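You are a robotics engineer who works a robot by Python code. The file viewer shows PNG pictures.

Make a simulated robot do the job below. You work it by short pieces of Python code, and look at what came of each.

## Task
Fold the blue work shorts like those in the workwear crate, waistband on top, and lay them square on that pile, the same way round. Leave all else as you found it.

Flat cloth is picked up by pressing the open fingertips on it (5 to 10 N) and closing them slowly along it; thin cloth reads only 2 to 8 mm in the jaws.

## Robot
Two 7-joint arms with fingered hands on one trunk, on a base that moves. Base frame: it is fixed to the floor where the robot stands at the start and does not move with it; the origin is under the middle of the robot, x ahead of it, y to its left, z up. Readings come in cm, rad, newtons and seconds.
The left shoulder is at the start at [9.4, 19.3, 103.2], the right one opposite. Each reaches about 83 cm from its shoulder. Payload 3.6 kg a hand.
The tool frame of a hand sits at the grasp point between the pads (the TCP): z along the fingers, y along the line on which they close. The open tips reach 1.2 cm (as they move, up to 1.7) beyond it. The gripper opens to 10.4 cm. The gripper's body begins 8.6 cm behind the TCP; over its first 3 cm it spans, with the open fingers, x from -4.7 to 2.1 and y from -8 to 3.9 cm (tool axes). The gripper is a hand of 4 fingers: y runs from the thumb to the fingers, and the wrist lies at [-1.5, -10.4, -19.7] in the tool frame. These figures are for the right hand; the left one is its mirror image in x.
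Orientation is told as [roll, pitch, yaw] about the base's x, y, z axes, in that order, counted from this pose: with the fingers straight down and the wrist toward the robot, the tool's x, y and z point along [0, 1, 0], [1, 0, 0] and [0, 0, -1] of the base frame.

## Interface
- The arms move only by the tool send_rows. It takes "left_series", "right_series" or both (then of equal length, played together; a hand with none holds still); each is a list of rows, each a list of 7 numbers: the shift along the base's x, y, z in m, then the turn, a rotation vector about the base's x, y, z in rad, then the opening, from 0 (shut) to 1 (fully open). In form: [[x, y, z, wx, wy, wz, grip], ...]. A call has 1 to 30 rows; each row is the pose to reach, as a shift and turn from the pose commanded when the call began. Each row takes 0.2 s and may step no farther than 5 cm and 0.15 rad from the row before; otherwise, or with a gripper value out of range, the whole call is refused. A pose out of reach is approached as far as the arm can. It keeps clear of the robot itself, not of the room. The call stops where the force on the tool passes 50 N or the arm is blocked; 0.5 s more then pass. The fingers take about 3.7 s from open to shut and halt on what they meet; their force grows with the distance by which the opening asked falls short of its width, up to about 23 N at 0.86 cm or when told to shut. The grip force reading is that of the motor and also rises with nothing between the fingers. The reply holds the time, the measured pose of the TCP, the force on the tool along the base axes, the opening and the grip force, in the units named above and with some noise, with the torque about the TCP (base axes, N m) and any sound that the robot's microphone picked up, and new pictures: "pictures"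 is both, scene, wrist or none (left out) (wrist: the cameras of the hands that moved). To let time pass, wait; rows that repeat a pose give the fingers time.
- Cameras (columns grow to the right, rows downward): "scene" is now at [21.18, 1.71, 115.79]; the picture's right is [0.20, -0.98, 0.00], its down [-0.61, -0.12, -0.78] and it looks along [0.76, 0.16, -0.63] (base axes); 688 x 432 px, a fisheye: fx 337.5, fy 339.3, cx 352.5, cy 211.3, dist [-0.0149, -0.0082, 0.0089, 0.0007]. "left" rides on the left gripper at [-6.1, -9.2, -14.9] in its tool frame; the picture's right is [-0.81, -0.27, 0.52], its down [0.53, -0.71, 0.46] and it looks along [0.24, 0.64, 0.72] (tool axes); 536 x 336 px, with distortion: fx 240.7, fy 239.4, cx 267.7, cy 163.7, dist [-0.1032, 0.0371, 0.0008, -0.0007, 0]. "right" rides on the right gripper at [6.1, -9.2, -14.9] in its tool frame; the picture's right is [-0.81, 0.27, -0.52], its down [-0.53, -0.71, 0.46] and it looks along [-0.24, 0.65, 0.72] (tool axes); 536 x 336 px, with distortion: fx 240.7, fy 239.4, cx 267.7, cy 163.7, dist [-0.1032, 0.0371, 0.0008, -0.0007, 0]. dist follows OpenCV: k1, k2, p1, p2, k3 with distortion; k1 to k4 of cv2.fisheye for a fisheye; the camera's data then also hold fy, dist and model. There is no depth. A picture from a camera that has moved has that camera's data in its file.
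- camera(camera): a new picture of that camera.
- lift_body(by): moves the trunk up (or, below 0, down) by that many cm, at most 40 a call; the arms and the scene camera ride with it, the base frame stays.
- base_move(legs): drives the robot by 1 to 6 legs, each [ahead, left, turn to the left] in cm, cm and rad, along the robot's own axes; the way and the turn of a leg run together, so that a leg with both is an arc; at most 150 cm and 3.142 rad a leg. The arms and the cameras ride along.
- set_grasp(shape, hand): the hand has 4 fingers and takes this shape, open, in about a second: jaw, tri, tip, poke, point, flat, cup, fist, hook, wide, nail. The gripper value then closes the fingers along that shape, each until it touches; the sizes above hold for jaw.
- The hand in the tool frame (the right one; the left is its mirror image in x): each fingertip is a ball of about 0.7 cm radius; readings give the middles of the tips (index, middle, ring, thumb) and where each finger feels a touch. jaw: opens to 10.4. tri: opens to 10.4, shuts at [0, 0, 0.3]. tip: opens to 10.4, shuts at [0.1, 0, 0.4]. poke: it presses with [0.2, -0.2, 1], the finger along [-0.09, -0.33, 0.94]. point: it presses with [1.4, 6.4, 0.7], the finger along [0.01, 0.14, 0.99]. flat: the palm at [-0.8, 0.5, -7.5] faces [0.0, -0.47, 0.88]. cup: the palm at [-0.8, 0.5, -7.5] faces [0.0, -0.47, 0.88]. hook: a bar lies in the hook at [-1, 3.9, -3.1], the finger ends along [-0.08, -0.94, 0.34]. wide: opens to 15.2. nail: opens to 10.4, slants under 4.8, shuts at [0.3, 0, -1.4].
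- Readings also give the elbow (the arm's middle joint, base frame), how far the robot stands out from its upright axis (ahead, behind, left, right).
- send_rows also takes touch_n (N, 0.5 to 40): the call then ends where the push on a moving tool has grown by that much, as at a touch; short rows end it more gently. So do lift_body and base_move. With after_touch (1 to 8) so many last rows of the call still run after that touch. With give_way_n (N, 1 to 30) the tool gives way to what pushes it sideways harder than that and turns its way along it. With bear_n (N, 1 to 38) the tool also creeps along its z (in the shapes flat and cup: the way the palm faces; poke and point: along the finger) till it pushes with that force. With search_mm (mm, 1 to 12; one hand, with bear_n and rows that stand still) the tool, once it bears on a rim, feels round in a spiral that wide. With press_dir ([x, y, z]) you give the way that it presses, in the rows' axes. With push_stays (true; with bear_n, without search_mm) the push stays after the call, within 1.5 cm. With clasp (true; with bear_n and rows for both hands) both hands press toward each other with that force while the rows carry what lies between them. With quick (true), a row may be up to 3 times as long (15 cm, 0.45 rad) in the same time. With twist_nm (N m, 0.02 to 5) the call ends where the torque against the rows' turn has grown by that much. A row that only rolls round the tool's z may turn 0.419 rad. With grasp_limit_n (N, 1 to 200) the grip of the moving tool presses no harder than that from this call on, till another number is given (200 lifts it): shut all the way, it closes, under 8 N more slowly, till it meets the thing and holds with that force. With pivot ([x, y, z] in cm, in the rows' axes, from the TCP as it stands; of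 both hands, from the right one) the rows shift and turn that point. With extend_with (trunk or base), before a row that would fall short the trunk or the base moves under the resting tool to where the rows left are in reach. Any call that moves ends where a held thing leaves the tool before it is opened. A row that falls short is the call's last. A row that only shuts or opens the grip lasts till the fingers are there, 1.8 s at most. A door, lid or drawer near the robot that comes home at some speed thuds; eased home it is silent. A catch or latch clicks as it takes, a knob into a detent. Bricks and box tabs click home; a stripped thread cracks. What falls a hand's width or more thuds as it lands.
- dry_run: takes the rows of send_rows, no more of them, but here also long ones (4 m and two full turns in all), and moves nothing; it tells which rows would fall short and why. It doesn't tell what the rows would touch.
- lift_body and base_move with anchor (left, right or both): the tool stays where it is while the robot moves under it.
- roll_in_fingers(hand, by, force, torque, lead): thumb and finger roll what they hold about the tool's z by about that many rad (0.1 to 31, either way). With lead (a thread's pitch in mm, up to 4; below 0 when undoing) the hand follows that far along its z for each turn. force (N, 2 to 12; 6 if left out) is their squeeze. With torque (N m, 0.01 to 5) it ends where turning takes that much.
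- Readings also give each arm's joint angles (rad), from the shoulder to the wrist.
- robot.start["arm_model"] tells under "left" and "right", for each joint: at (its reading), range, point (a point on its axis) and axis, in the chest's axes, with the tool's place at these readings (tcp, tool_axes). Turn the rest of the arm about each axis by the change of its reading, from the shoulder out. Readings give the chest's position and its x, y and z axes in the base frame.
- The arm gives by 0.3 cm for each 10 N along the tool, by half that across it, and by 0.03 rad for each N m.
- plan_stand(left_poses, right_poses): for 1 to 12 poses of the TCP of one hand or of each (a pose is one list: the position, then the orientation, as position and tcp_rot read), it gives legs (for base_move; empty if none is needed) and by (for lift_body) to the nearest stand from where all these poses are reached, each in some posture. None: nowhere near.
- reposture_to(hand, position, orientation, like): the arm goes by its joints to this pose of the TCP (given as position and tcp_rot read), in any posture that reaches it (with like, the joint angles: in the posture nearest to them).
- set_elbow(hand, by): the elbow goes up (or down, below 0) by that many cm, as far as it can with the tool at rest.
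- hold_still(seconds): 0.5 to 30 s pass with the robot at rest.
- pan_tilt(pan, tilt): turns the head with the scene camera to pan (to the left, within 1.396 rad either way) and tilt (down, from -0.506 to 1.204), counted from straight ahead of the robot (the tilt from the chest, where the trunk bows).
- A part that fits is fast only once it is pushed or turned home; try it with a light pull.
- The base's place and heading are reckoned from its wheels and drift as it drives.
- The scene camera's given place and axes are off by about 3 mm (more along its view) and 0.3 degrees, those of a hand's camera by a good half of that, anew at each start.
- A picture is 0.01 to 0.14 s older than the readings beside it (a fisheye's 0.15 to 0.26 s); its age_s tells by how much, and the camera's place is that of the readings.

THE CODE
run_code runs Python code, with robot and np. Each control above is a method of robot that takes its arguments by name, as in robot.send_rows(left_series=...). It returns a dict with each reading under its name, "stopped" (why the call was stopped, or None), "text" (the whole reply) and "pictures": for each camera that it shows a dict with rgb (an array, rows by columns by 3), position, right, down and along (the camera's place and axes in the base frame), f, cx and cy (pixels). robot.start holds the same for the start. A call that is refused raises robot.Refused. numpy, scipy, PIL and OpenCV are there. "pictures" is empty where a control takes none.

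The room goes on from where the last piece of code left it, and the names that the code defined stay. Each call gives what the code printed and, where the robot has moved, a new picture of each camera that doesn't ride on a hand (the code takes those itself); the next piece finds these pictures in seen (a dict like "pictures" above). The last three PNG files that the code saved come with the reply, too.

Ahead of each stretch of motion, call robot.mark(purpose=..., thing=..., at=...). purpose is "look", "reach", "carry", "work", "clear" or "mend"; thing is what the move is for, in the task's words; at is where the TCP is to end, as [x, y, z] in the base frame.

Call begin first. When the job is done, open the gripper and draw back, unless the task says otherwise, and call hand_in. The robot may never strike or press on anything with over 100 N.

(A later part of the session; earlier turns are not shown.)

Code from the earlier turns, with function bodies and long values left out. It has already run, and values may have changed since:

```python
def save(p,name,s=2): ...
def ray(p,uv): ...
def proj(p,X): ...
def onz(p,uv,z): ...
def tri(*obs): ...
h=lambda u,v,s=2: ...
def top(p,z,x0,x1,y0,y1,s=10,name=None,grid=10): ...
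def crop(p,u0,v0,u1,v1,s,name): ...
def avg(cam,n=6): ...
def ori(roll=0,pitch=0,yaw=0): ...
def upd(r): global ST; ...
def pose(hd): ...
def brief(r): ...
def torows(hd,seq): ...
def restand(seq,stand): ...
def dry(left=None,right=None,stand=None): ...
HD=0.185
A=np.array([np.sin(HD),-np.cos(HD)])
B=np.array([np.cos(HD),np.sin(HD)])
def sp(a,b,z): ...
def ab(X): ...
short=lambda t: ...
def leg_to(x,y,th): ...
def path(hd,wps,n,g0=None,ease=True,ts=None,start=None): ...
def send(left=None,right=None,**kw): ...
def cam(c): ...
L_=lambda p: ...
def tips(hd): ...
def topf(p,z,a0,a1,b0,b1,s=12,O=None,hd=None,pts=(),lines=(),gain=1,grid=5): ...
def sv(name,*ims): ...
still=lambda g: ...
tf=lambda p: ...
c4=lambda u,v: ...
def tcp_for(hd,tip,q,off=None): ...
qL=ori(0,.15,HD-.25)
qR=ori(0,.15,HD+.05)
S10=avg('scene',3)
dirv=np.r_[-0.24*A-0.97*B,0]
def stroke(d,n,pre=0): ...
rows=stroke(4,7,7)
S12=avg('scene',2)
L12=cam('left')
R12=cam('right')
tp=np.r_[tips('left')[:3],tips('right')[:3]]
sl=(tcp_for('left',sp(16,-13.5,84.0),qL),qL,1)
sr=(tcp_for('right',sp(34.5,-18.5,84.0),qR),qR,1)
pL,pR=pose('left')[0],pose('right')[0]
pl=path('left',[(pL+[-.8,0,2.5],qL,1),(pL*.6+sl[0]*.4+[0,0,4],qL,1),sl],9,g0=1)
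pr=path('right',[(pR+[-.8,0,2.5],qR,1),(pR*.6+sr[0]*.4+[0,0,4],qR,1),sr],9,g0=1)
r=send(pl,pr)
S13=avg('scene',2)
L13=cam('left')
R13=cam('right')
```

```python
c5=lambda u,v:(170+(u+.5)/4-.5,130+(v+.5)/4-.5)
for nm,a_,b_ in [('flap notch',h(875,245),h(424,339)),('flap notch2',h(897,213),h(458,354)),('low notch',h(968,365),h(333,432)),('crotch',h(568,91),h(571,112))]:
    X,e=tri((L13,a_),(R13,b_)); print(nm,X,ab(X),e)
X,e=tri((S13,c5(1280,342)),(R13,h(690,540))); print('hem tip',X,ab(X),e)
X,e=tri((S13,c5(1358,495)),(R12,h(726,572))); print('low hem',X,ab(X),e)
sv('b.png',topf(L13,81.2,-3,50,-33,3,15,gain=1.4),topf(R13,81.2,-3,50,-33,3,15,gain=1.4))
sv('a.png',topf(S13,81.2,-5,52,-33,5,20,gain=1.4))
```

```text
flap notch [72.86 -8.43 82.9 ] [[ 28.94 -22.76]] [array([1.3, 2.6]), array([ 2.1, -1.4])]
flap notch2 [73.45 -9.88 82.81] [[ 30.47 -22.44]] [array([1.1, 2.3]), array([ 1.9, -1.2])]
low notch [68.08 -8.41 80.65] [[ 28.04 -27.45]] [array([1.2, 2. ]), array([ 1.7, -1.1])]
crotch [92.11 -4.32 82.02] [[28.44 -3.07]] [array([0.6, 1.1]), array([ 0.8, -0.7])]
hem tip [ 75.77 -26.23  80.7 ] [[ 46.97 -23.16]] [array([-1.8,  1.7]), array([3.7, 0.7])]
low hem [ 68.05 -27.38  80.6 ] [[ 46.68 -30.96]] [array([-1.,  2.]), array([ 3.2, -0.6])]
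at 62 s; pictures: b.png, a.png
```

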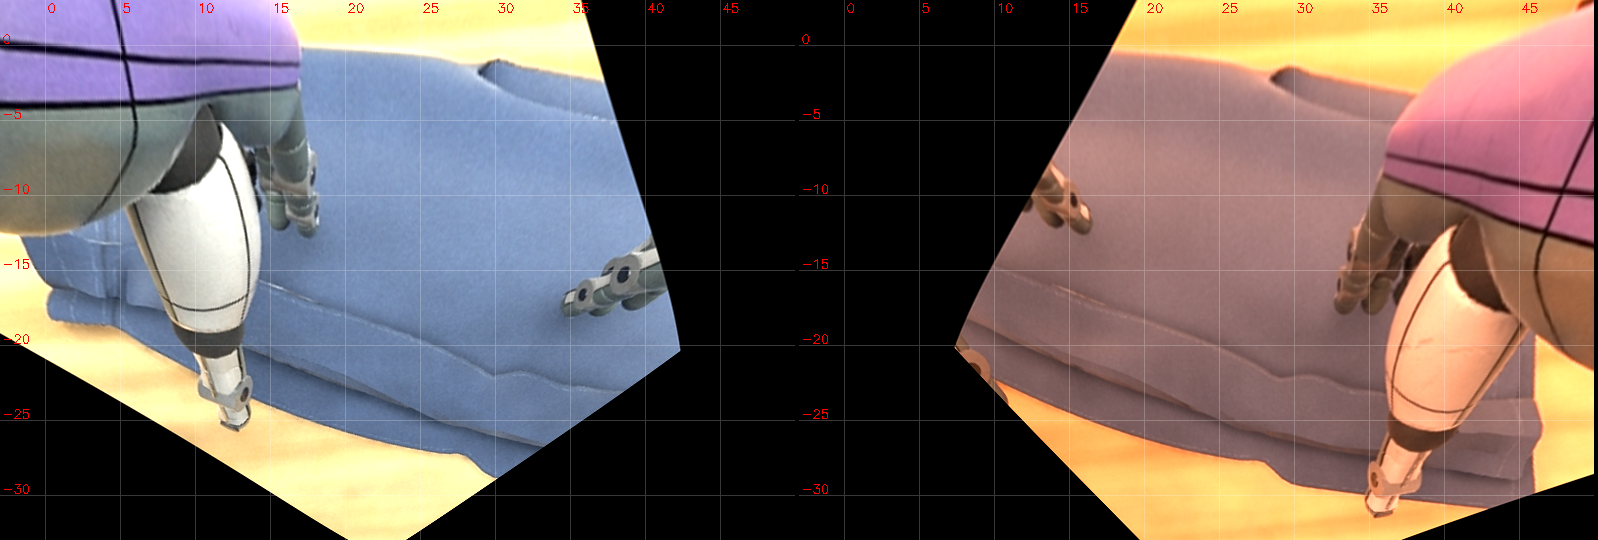

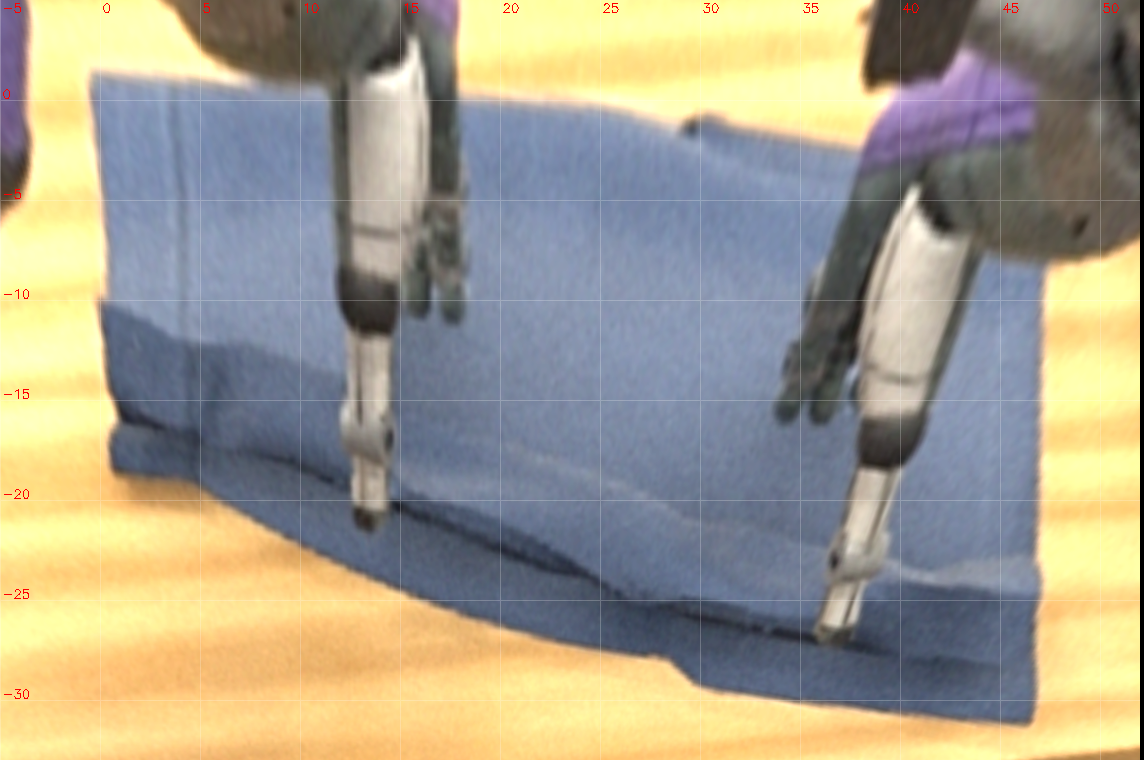

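```python
def sweep(hd,yaw,pts):
    out=[]
    for a,b,z,pt in pts:
        q=ori(0,pt,yaw); out.append((tcp_for(hd,sp(a,b,z),q),q,1))
    return out
wl=sweep('left',HD-.25,[(15.7,-14.2,81.9,.15),(14.8,-17.5,81.9,.17),(13.9,-20.7,82.7,.22),(13.1,-23.7,82.5,.27),(12.4,-26.5,82.0,.3)])
wr=sweep('right',HD+.05,[(34.6,-19.6,81.9,.15),(34.4,-23.5,81.9,.17),(34.1,-26.7,82.7,.23),(33.9,-29.7,82.5,.3),(33.7,-32.5,82.0,.36)])
ts=[0,.2,.42,.62,.82,1]
pl=path('left',wl,18,g0=1,ts=ts); pr=path('right',wr,18,g0=1,ts=ts)
t=dry(pl,pr); print(short(t))
if t.startswith('every'):
    robot.mark(purpose="mend",thing="flip the curled side seam out",at=L_(wr[-1][0]))
    r=send(pl,pr)
    S14=avg('scene',2); crop(S14,170,130,520,290,4,'c.png')
    L14=cam('left'); R14=cam('right'); save(L14,'l.png'); save(R14,'r.png')
```

```text
every row is in reach
stopped None; time 66.6; robot x, y, heading [18.84, -7.83, 0.171]; chest position [26.65, -6.81, 104.38]; 
left [60.56, 6.45, 84.13] [-0.002, 0.297, -0.066] [0.2, 0.0, 0.0] 9.79 0.1 [46.8, 34.1, 97.3] [1.927, 0.686, -1.161, 2.224, 1.203, -1.758, 1.169]
right [58.65, -15.03, 84.41] [-0.002, 0.351, 0.237] [0.1, 0.0, 0.1] 10.19 0.0 [55.5, -45.5, 100.4] [2.019, 0.946, -1.229, 2.44, -1.787, 1.724, -1.778]
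at 67 s; pictures: scene, c.png, l.png, r.png
```

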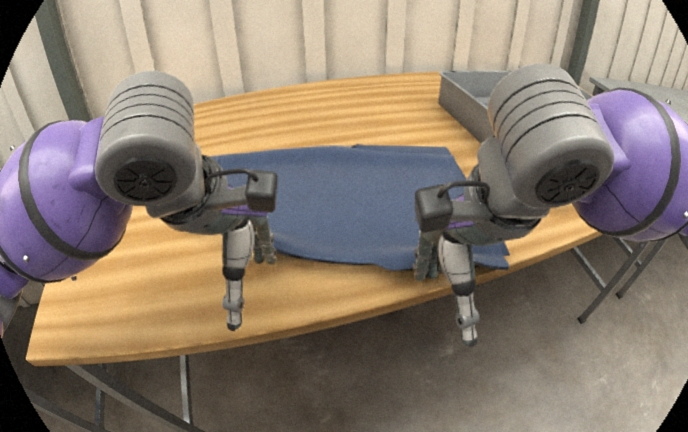

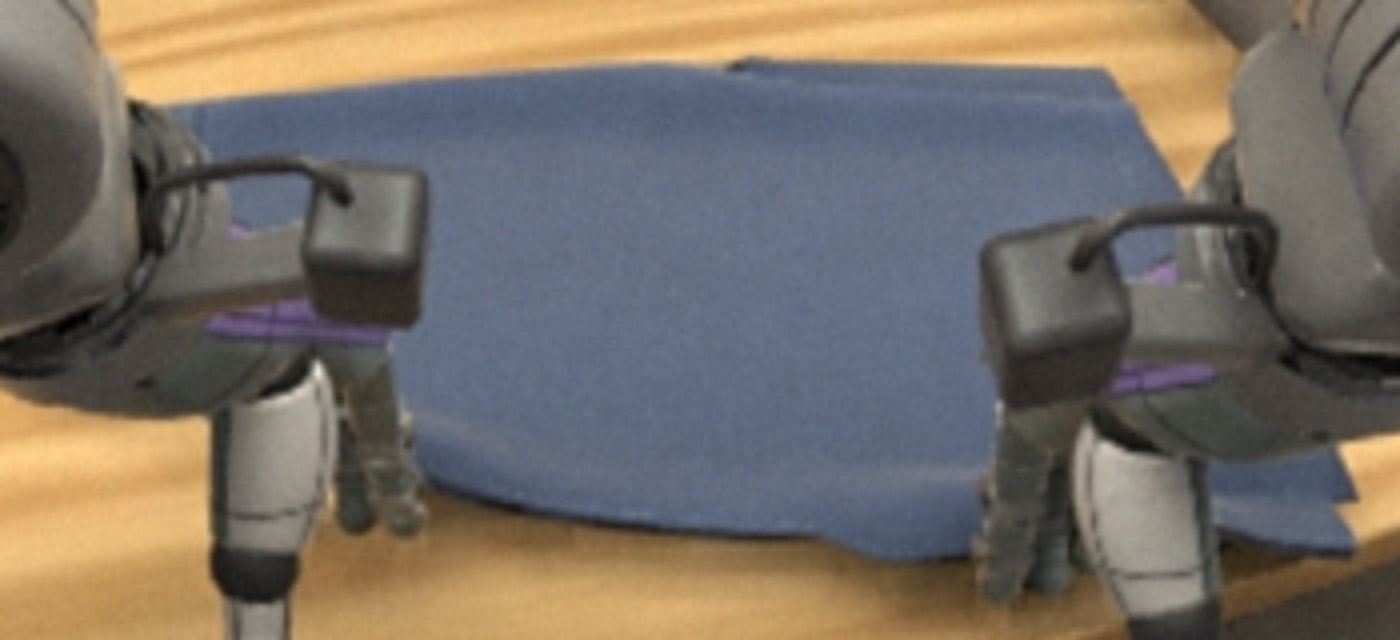

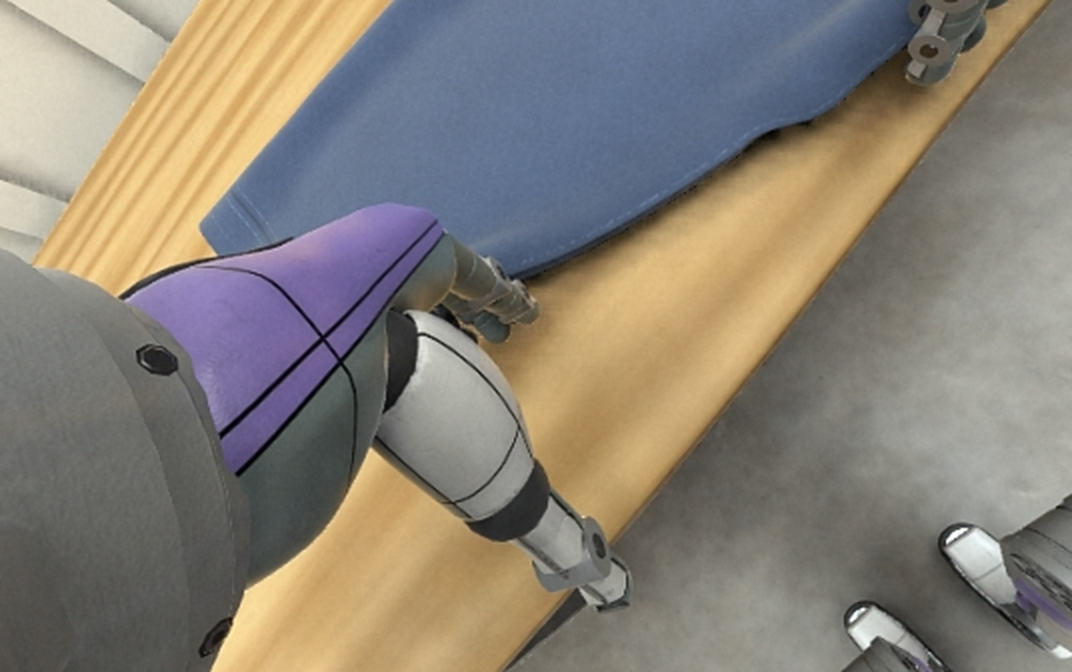

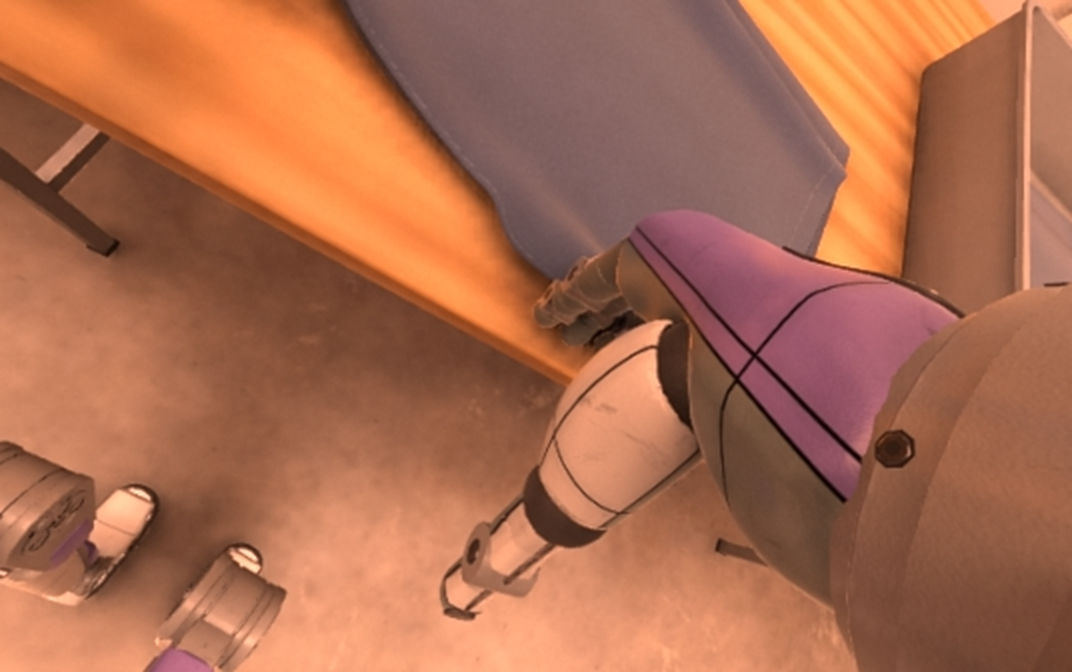

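```python
qL=ori(0,.15,HD-.1); qR=ori(0,.15,HD+.05)
sl=(tcp_for('left',sp(13,-10,84.0),qL),qL,1); sr=(tcp_for('right',sp(37,-13,84.0),qR),qR,1)
pL,pR=pose('left')[0],pose('right')[0]
pl=path('left',[(pL+[1.5,0,3],ori(0,.27,HD-.22),1),(sl[0]+[-3,0,1.5],qL,1),sl],10,g0=1)
pr=path('right',[(pR+[1.5,0,3],ori(0,.32,HD+.05),1),(sr[0]+[-3,0,1.5],qR,1),sr],10,g0=1)
robot.mark(purpose="mend",thing="slide the top leg square onto the lower one",at=L_(sr[0]))
r=send(pl,pr)
S15=avg('scene',3); crop(S15,170,130,520,290,4,'c.png')
L15=cam('left'); R15=cam('right')
sv('b.png',topf(L15,81,-3,50,-37,3,15,gain=1.4),topf(R15,81,-3,50,-37,3,15,gain=1.4))
sv('a.png',topf(S15,81,-5,52,-37,5,20,gain=1.4))
```

```text
stopped None; time 69.1; robot x, y, heading [18.84, -7.83, 0.171]; chest position [26.64, -6.81, 104.39]; 
left [76.82, 8.0, 85.26] [0.0, 0.157, 0.079] [0.5, -0.1, 0.5] 9.79 0.0 [50.7, 29.9, 99.6] [2.046, 0.513, -1.253, 1.663, 1.038, -1.552, 0.976]
right [78.08, -14.81, 85.29] [0.0, 0.159, 0.241] [-0.1, 0.1, 0.1] 10.19 0.1 [57.6, -42.6, 100.2] [2.033, 0.834, -1.244, 1.85, -2.009, 1.489, -2.248]
at 69 s; pictures: scene, c.png, b.png, a.png
```

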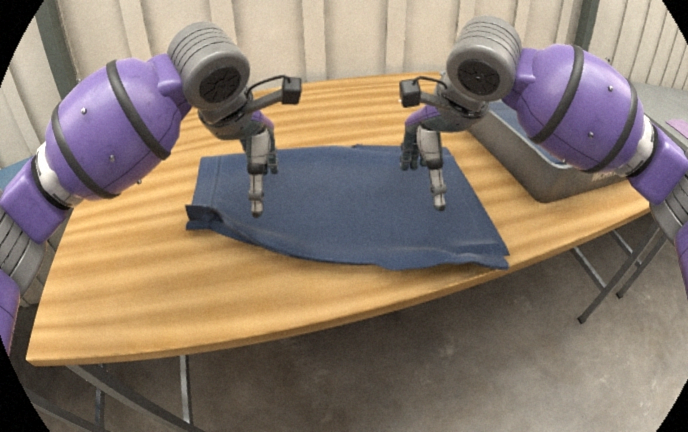

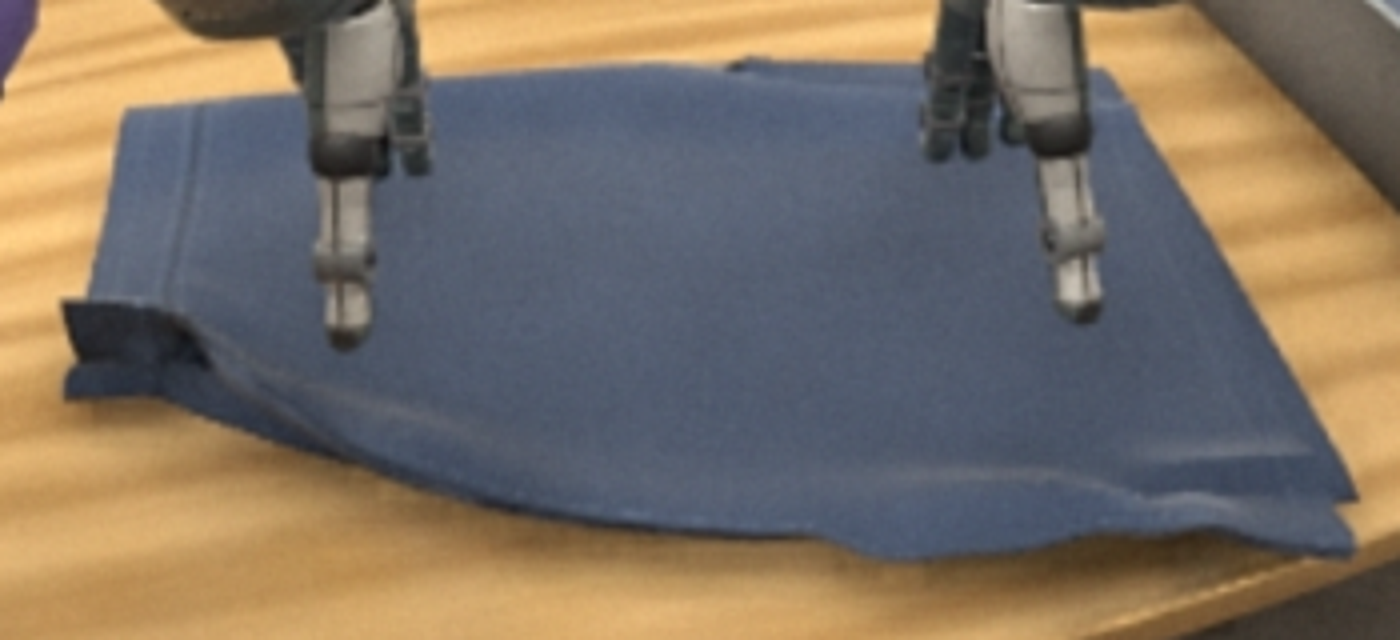

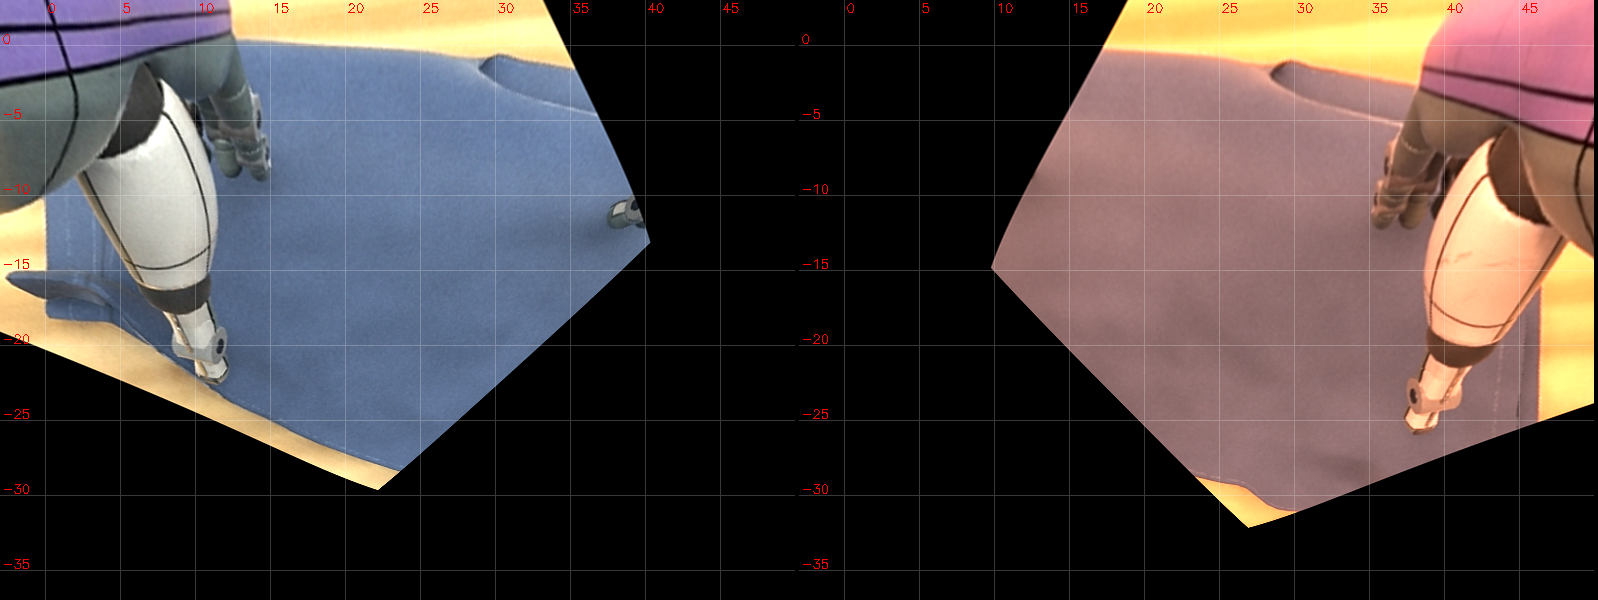

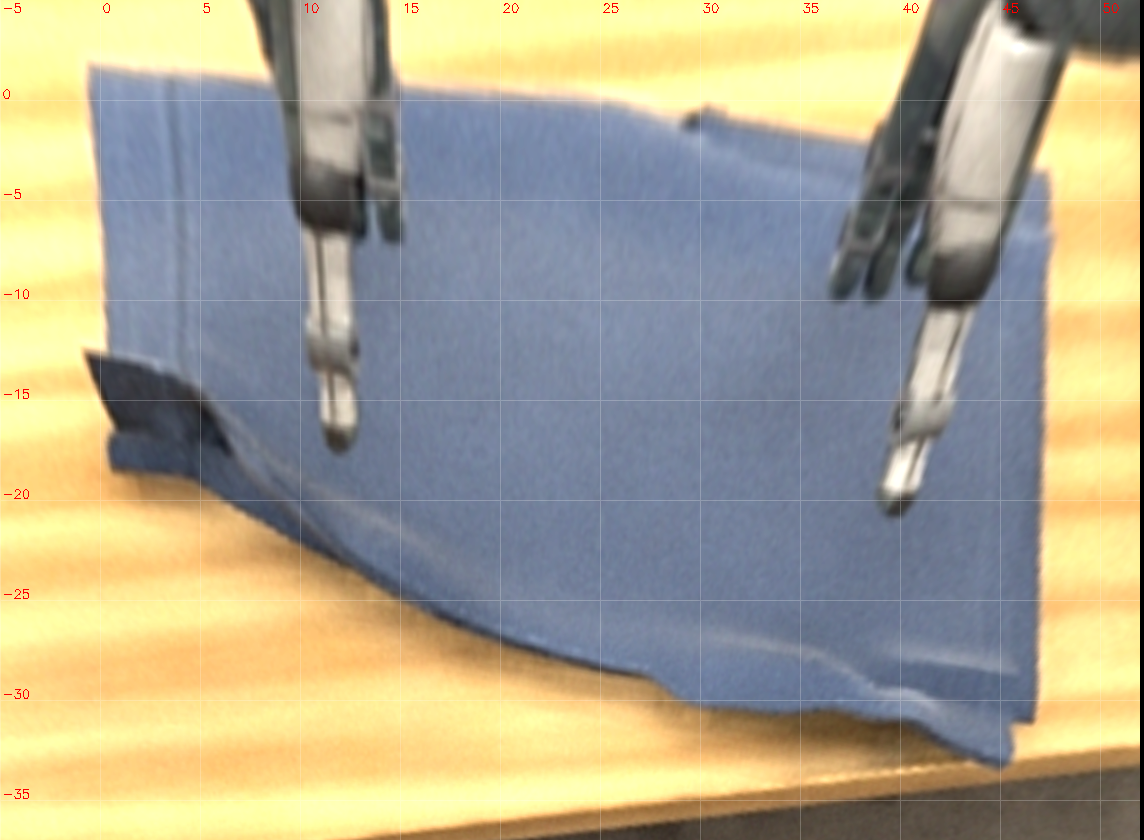

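```python
sl=(tcp_for('left',sp(14,-9.5,81.7),qL),qL,1); sr=(tcp_for('right',sp(39,-13,81.7),qR),qR,1)
robot.mark(purpose="mend",thing="slide the top leg square onto the lower one",at=L_(sr[0]+np.r_[2.8*B,0]))
r=send(path('left',[sl],4,g0=1),path('right',[sr],4,g0=1))
mk=lambda v,n,pre:[still(1)]*pre+[list(map(float,np.r_[v/100*k/n,0,0,0,0,1])) for k in range(1,n+1)]
r=upd(robot.send_rows(left_series=mk(1.6*B+0.3*A,7,7),right_series=mk(2.9*B+0.3*A,7,7),bear_n=3)); brief(r)
print(tips('left'),tips('right'))
S16=avg('scene',3); crop(S16,170,130,520,290,4,'c.png')
L16=cam('left'); R16=cam('right')
sv('b.png',topf(L16,81,-3,50,-37,5,15,gain=1.4),topf(R16,81,-3,50,-37,5,15,gain=1.4))
sv('a.png',topf(S16,81,-5,52,-37,7,20,gain=1.4))
```

```text
stopped None; time 70.3; robot x, y, heading [18.84, -7.83, 0.171]; chest position [26.64, -6.81, 104.39]; 
left [77.43, 7.07, 83.0] [-0.002, 0.148, 0.084] [0.3, -0.3, 0.1] 9.79 0.1 [51.0, 29.2, 98.4] [2.007, 0.485, -1.274, 1.644, 0.988, -1.517, 0.995]
right [78.42, -16.84, 83.0] [-0.002, 0.15, 0.23] [0.0, -0.1, 0.3] 10.19 0.1 [56.4, -44.2, 99.3] [1.983, 0.892, -1.255, 1.866, -2.044, 1.426, -2.267]
stopped None; time 73.4; robot x, y, heading [18.84, -7.83, 0.171]; chest position [26.56, -6.82, 104.39]; 
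left [78.89, 7.02, 82.32] [0.0, 0.141, 0.085] [-1.4, -0.2, 3.8] 9.76 0.0 [51.5, 28.4, 98.1] [1.998, 0.456, -1.276, 1.573, 0.969, -1.484, 0.963]
right [81.07, -16.65, 82.38] [-0.004, 0.141, 0.23] [-2.1, -0.4, 4.0] 10.19 0.1 [57.2, -42.9, 99.0] [1.979, 0.843, -1.26, 1.747, -2.059, 1.388, -2.328]
[[84.58  6.88 81.17]
 [84.56  8.59 81.06]
 [84.56 10.26 81.42]
 [72.95  6.55 83.09]] [[ 86.59 -14.81  81.33]
 [ 86.94 -16.41  81.23]
 [ 87.56 -18.    81.53]
 [ 75.36 -18.06  83.05]]
at 74 s; pictures: scene, c.png, b.png, a.png
```

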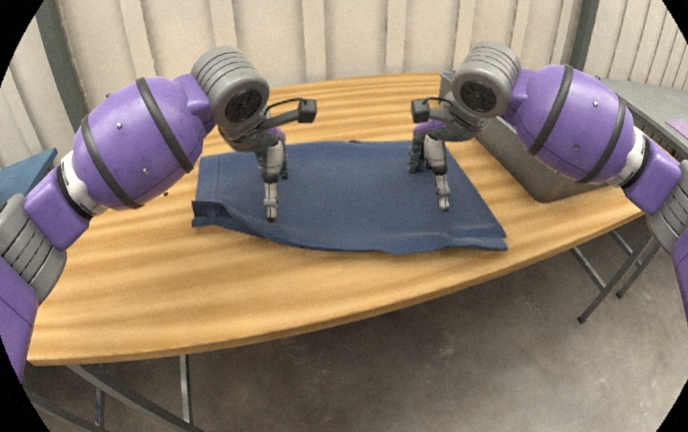

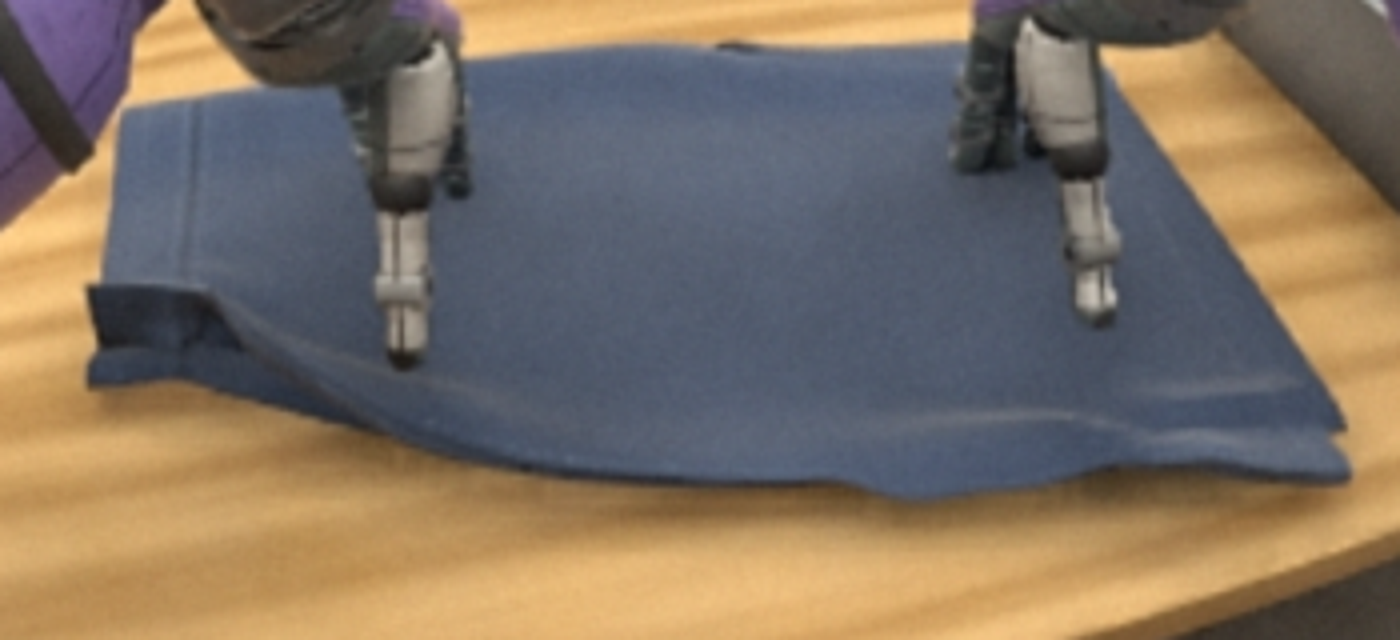

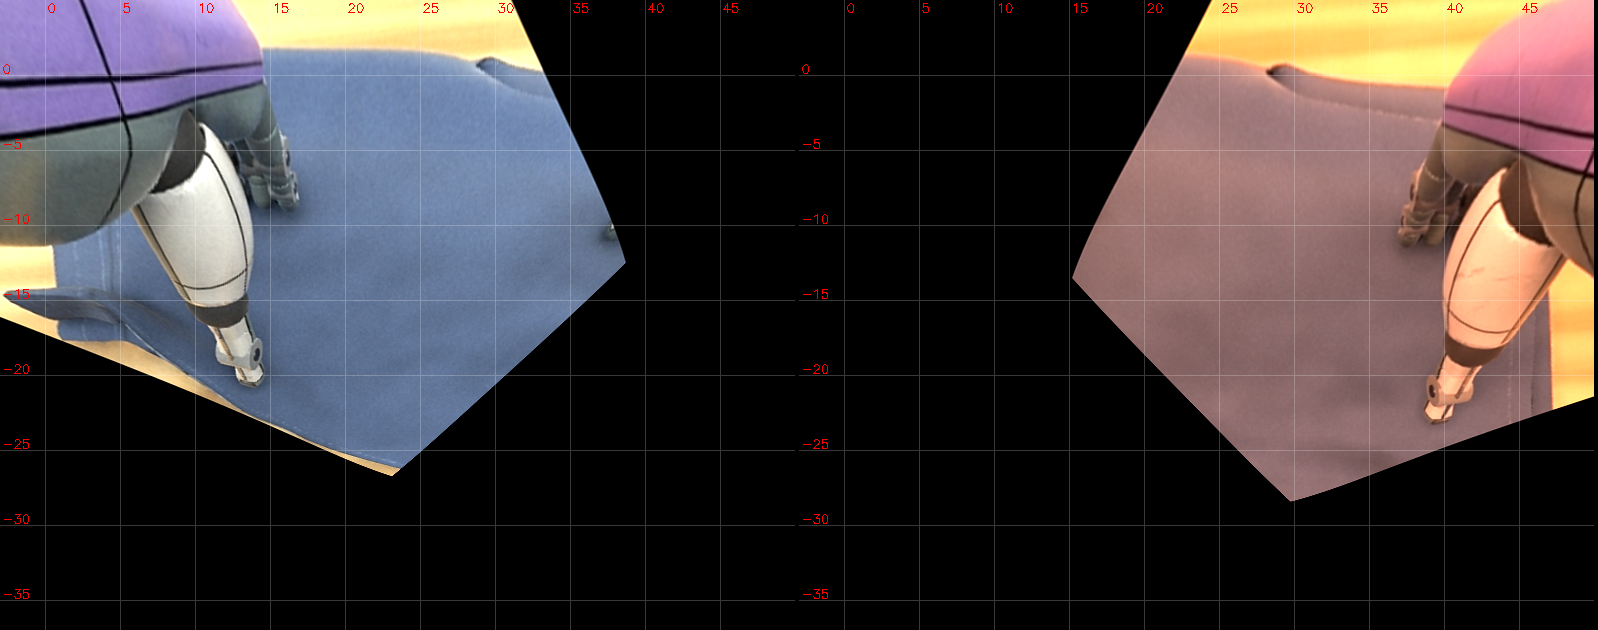

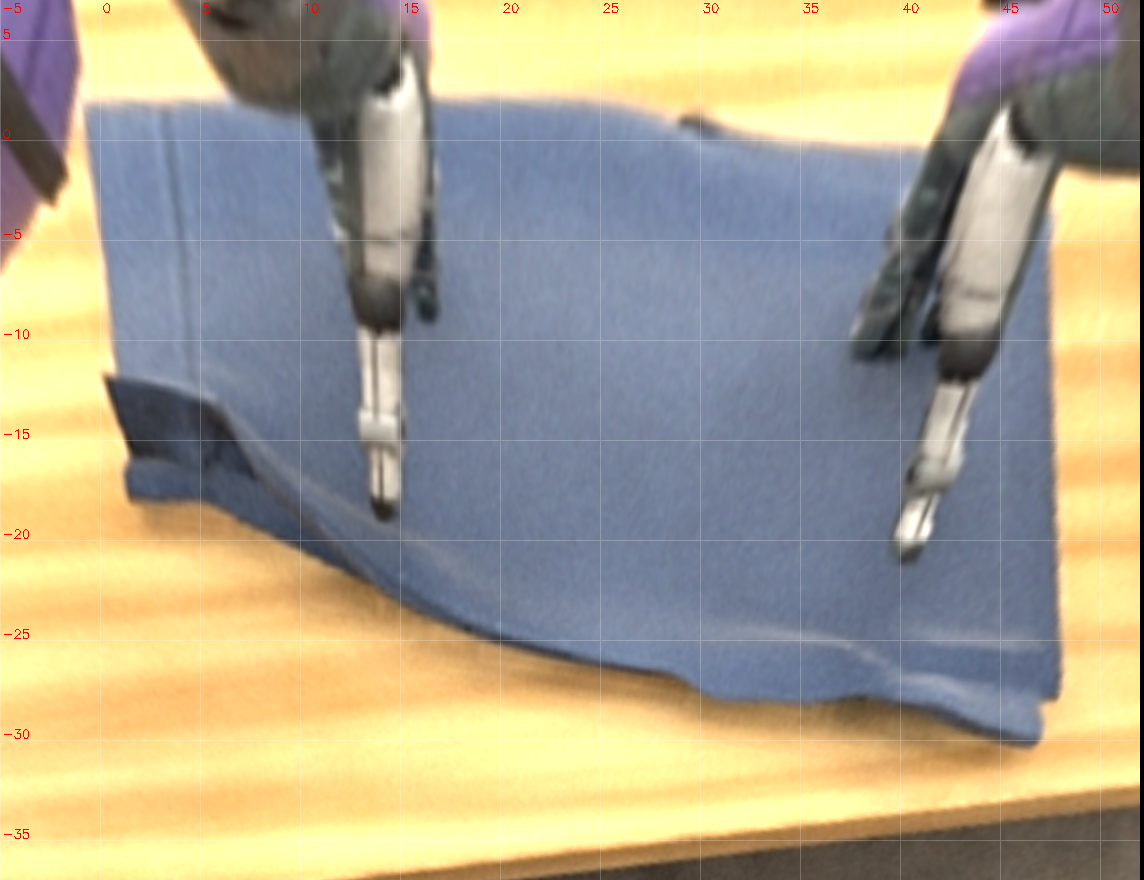

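```python
qL=ori(0,.15,HD+.03)
w0=(tcp_for('left',sp(3.2,-11,81.6),qL),qL,1); w1=(tcp_for('left',sp(3.6,-15,81.45),qL),qL,1); w2=(tcp_for('left',sp(3.9,-18.3,81.3),qL),qL,1)
pL=pose('left')[0]
pl=path('left',[(pL+[-.3,1.5,2],ori(0,.15,HD-.08),1),(w0[0]+[1,-1.5,1.6],qL,1),w0,w1,w2],18,g0=1,ts=[0,.15,.42,.56,.8,1])
t=dry(pl); print(short(t))
robot.mark(purpose="mend",thing="smooth down the waistband corner",at=L_(w2[0]))
r=send(pl)
print(tips('left'))
S17=avg('scene',2); crop(S17,120,110,520,290,3,'c.png')
L17=cam('left'); save(L17,'l.png')
```

```text
every row is in reach
stopped None; time 77.8; robot x, y, heading [18.84, -7.83, 0.171]; chest position [26.62, -6.8, 104.31]; 
left [67.3, 14.76, 82.52] [-0.002, 0.147, 0.222] [2.0, -0.1, 2.6] 9.76 0.1 [43.0, 37.5, 97.5] [1.906, 0.848, -1.201, 2.107, 1.0, -1.621, 1.197]
right [81.19, -16.61, 82.35] [-0.002, 0.141, 0.232] [-0.2, 0.6, 3.8] 10.19 0.0 [57.3, -42.8, 98.9] [1.981, 0.841, -1.26, 1.745, -2.058, 1.386, -2.332]
[[72.95 15.4  81.34]
 [72.73 17.11 81.29]
 [72.47 18.74 81.58]
 [61.48 13.49 83.32]]
at 79 s; pictures: scene, c.png, l.png
```

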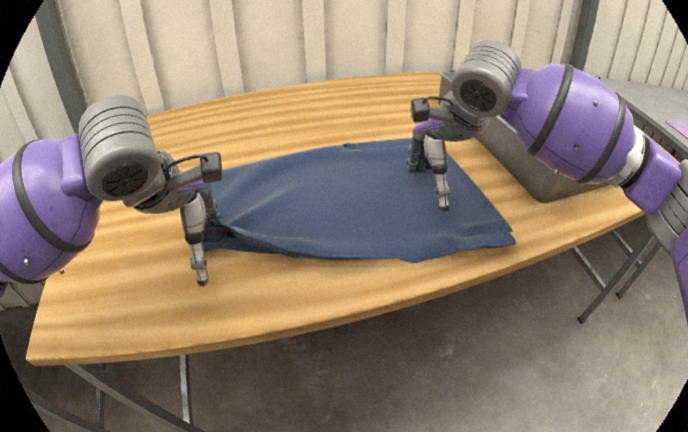

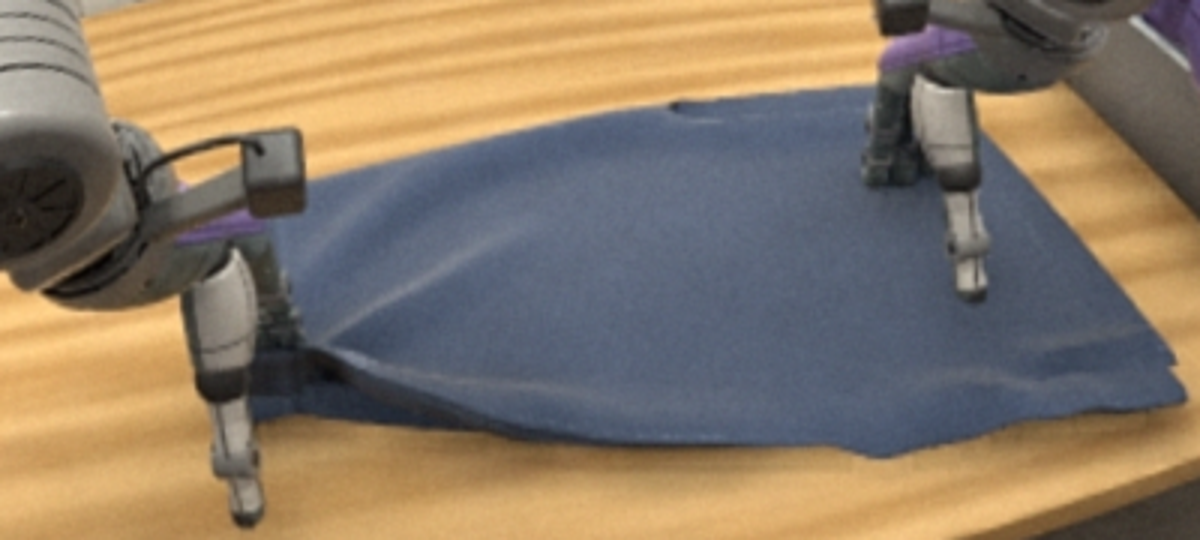

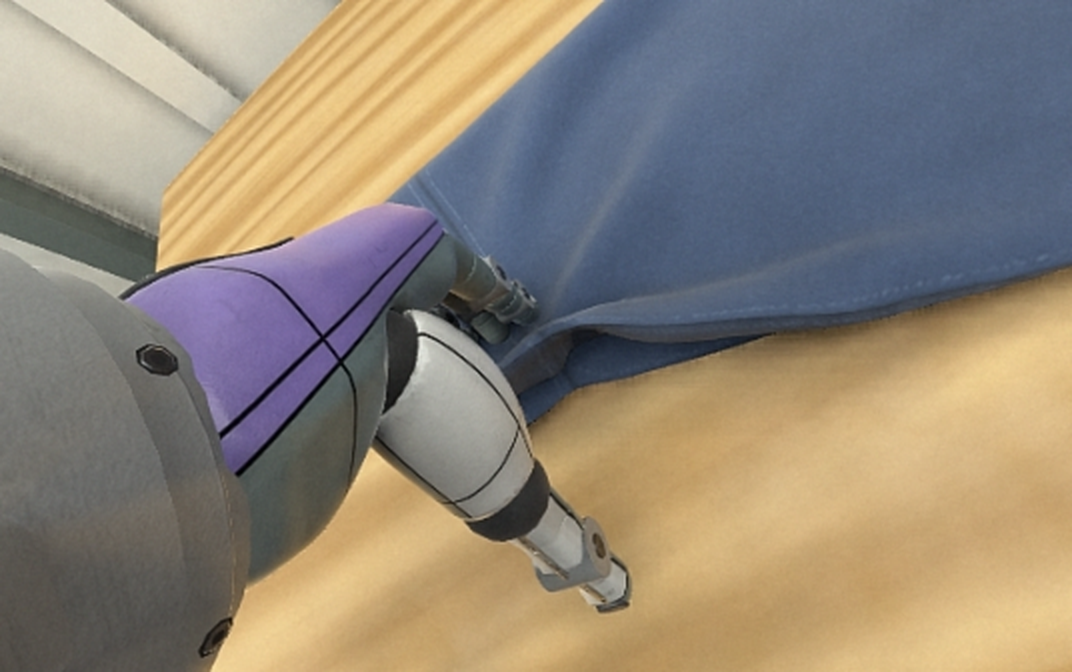

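```python
sv('a.png',topf(S17,81,-5,55,-37,7,18,gain=1.4,pts=tips('left')))
sv('b.png',topf(L17,81,-5,30,-33,0,24,gain=1.5,pts=tips('left')))
print(ab(tips('left')))
```

```text
[[  5.53 -18.28]
 [  3.81 -18.18]
 [  2.15 -18.14]
 [  5.3  -29.91]]
at 79 s; pictures: a.png, b.png
```

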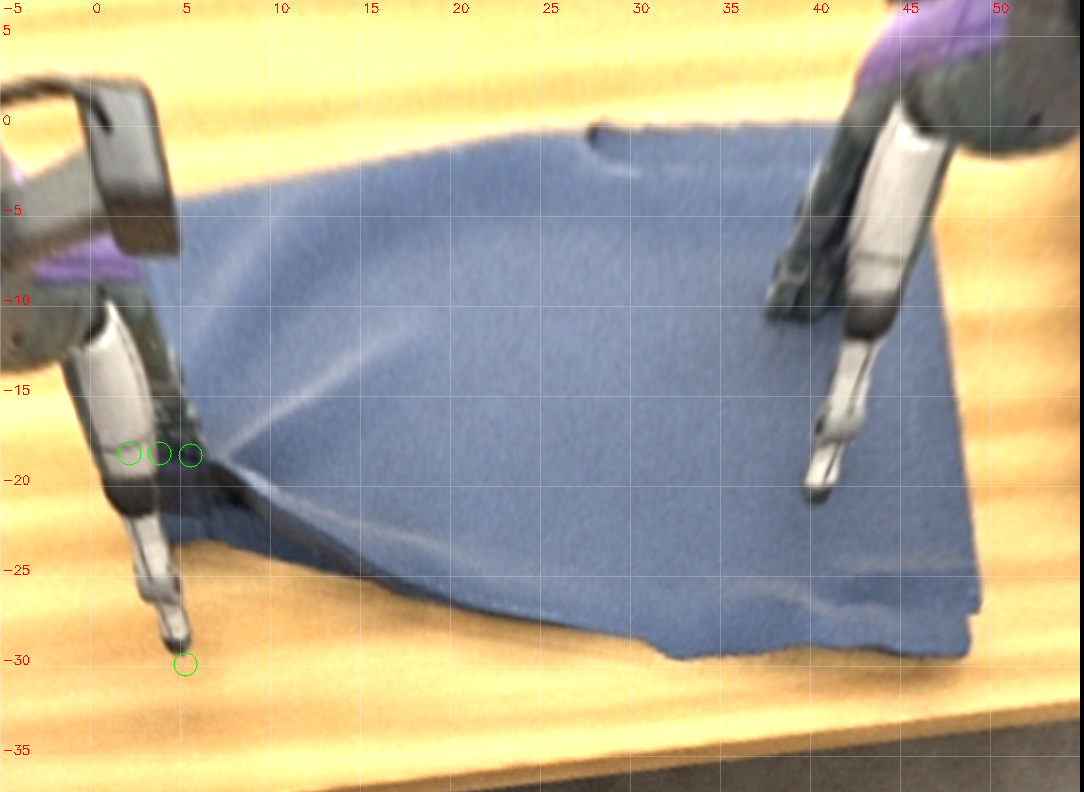

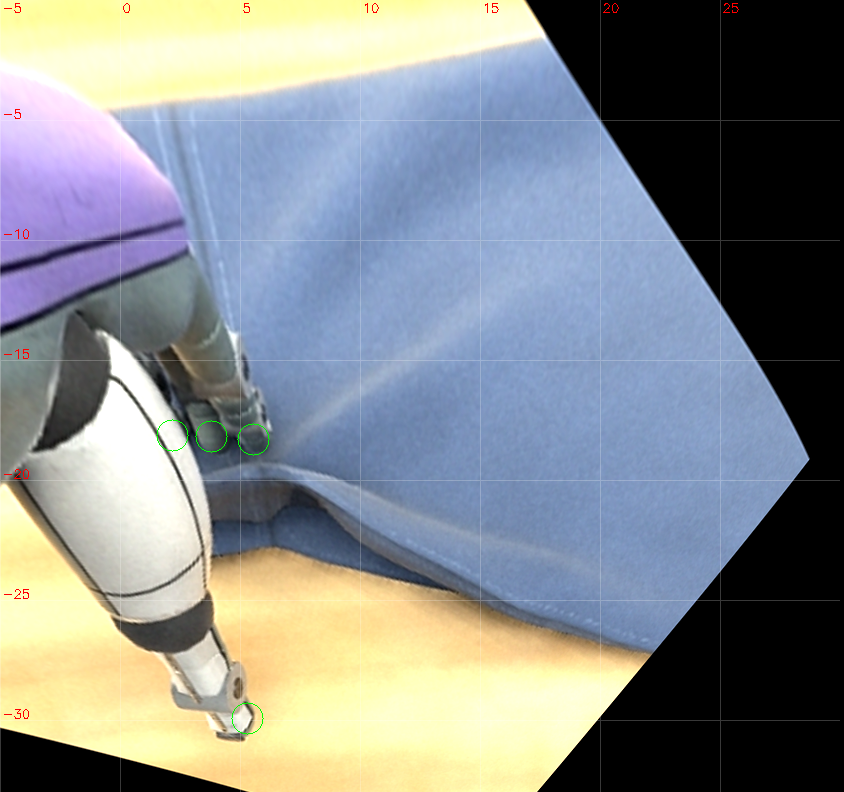

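```python
T=lambda a,b,z:(tcp_for('left',sp(a,b,z),qL),qL,1)
pl=path('left',[T(3.9,-18.5,82.7),T(4.2,-22.0,82.8),T(4.3,-22.5,81.6)],9,g0=1)
robot.mark(purpose="mend",thing="press the waistband corner flat",at=L_(pl[-1][0]))
r=send(pl)
r=upd(robot.send_rows(left_series=[still(1)]*6,bear_n=5)); brief(r); print(tips('left'))
L18=cam('left'); save(L18,'l0.png')
up=lambda hd,dz,g:(pose(hd)[0]+[0,0,dz],pose(hd)[1],g)
robot.mark(purpose="clear",thing="shorts folded leg on leg",at=L_(up('left',7,1)[0]))
r=send(path('left',[up('left',7,.75)],5,g0=1),path('right',[up('right',7,.75)],5,g0=1))
S19=avg('scene',3); crop(S19,150,110,540,290,3,'c.png')
L19=cam('left'); save(L19,'l.png')
```

```text
stopped None; time 81.1; robot x, y, heading [18.84, -7.83, 0.171]; chest position [26.64, -6.8, 104.29]; 
left [63.12, 13.52, 82.76] [0.002, 0.157, 0.213] [0.4, -0.2, 0.4] 9.79 0.1 [42.1, 38.2, 97.8] [1.911, 0.888, -1.208, 2.265, 1.031, -1.677, 1.302]
right [81.2, -16.61, 82.32] [-0.002, 0.141, 0.232] [0.0, 0.2, 3.6] 10.15 0.1 [57.3, -42.8, 98.9] [1.981, 0.841, -1.26, 1.745, -2.058, 1.386, -2.332]
stopped None; time 83.0; robot x, y, heading [18.84, -7.83, 0.171]; chest position [26.62, -6.81, 104.29]; 
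left [63.09, 13.49, 82.44] [0.003, 0.147, 0.215] [0.8, 0.9, 4.0] 9.79 0.0 [42.0, 38.2, 97.6] [1.902, 0.89, -1.213, 2.274, 1.009, -1.676, 1.309]
right [81.2, -16.62, 82.35] [-0.002, 0.14, 0.23] [0.2, -0.2, 3.8] 10.19 0.1 [57.3, -42.8, 98.9] [1.981, 0.841, -1.26, 1.745, -2.059, 1.386, -2.33]
[[68.74 14.09 81.26]
 [68.46 15.75 81.22]
 [68.28 17.44 81.51]
 [57.26 12.26 83.24]]
stopped None; time 84.7; robot x, y, heading [18.84, -7.83, 0.171]; chest position [26.67, -6.8, 104.29]; 
left [63.02, 13.48, 89.22] [0.002, 0.159, 0.213] [0.3, -0.3, -0.1] 8.03 0.1 [43.4, 37.7, 100.5] [2.03, 0.852, -1.1, 2.238, 1.197, -1.801, 1.281]
right [81.15, -16.66, 89.21] [-0.002, 0.15, 0.23] [0.3, -0.2, -0.3] 7.52 0.0 [58.0, -42.2, 101.8] [2.103, 0.817, -1.201, 1.712, -1.955, 1.522, -2.372]
at 85 s; pictures: scene, l0.png, c.png, l.png
```

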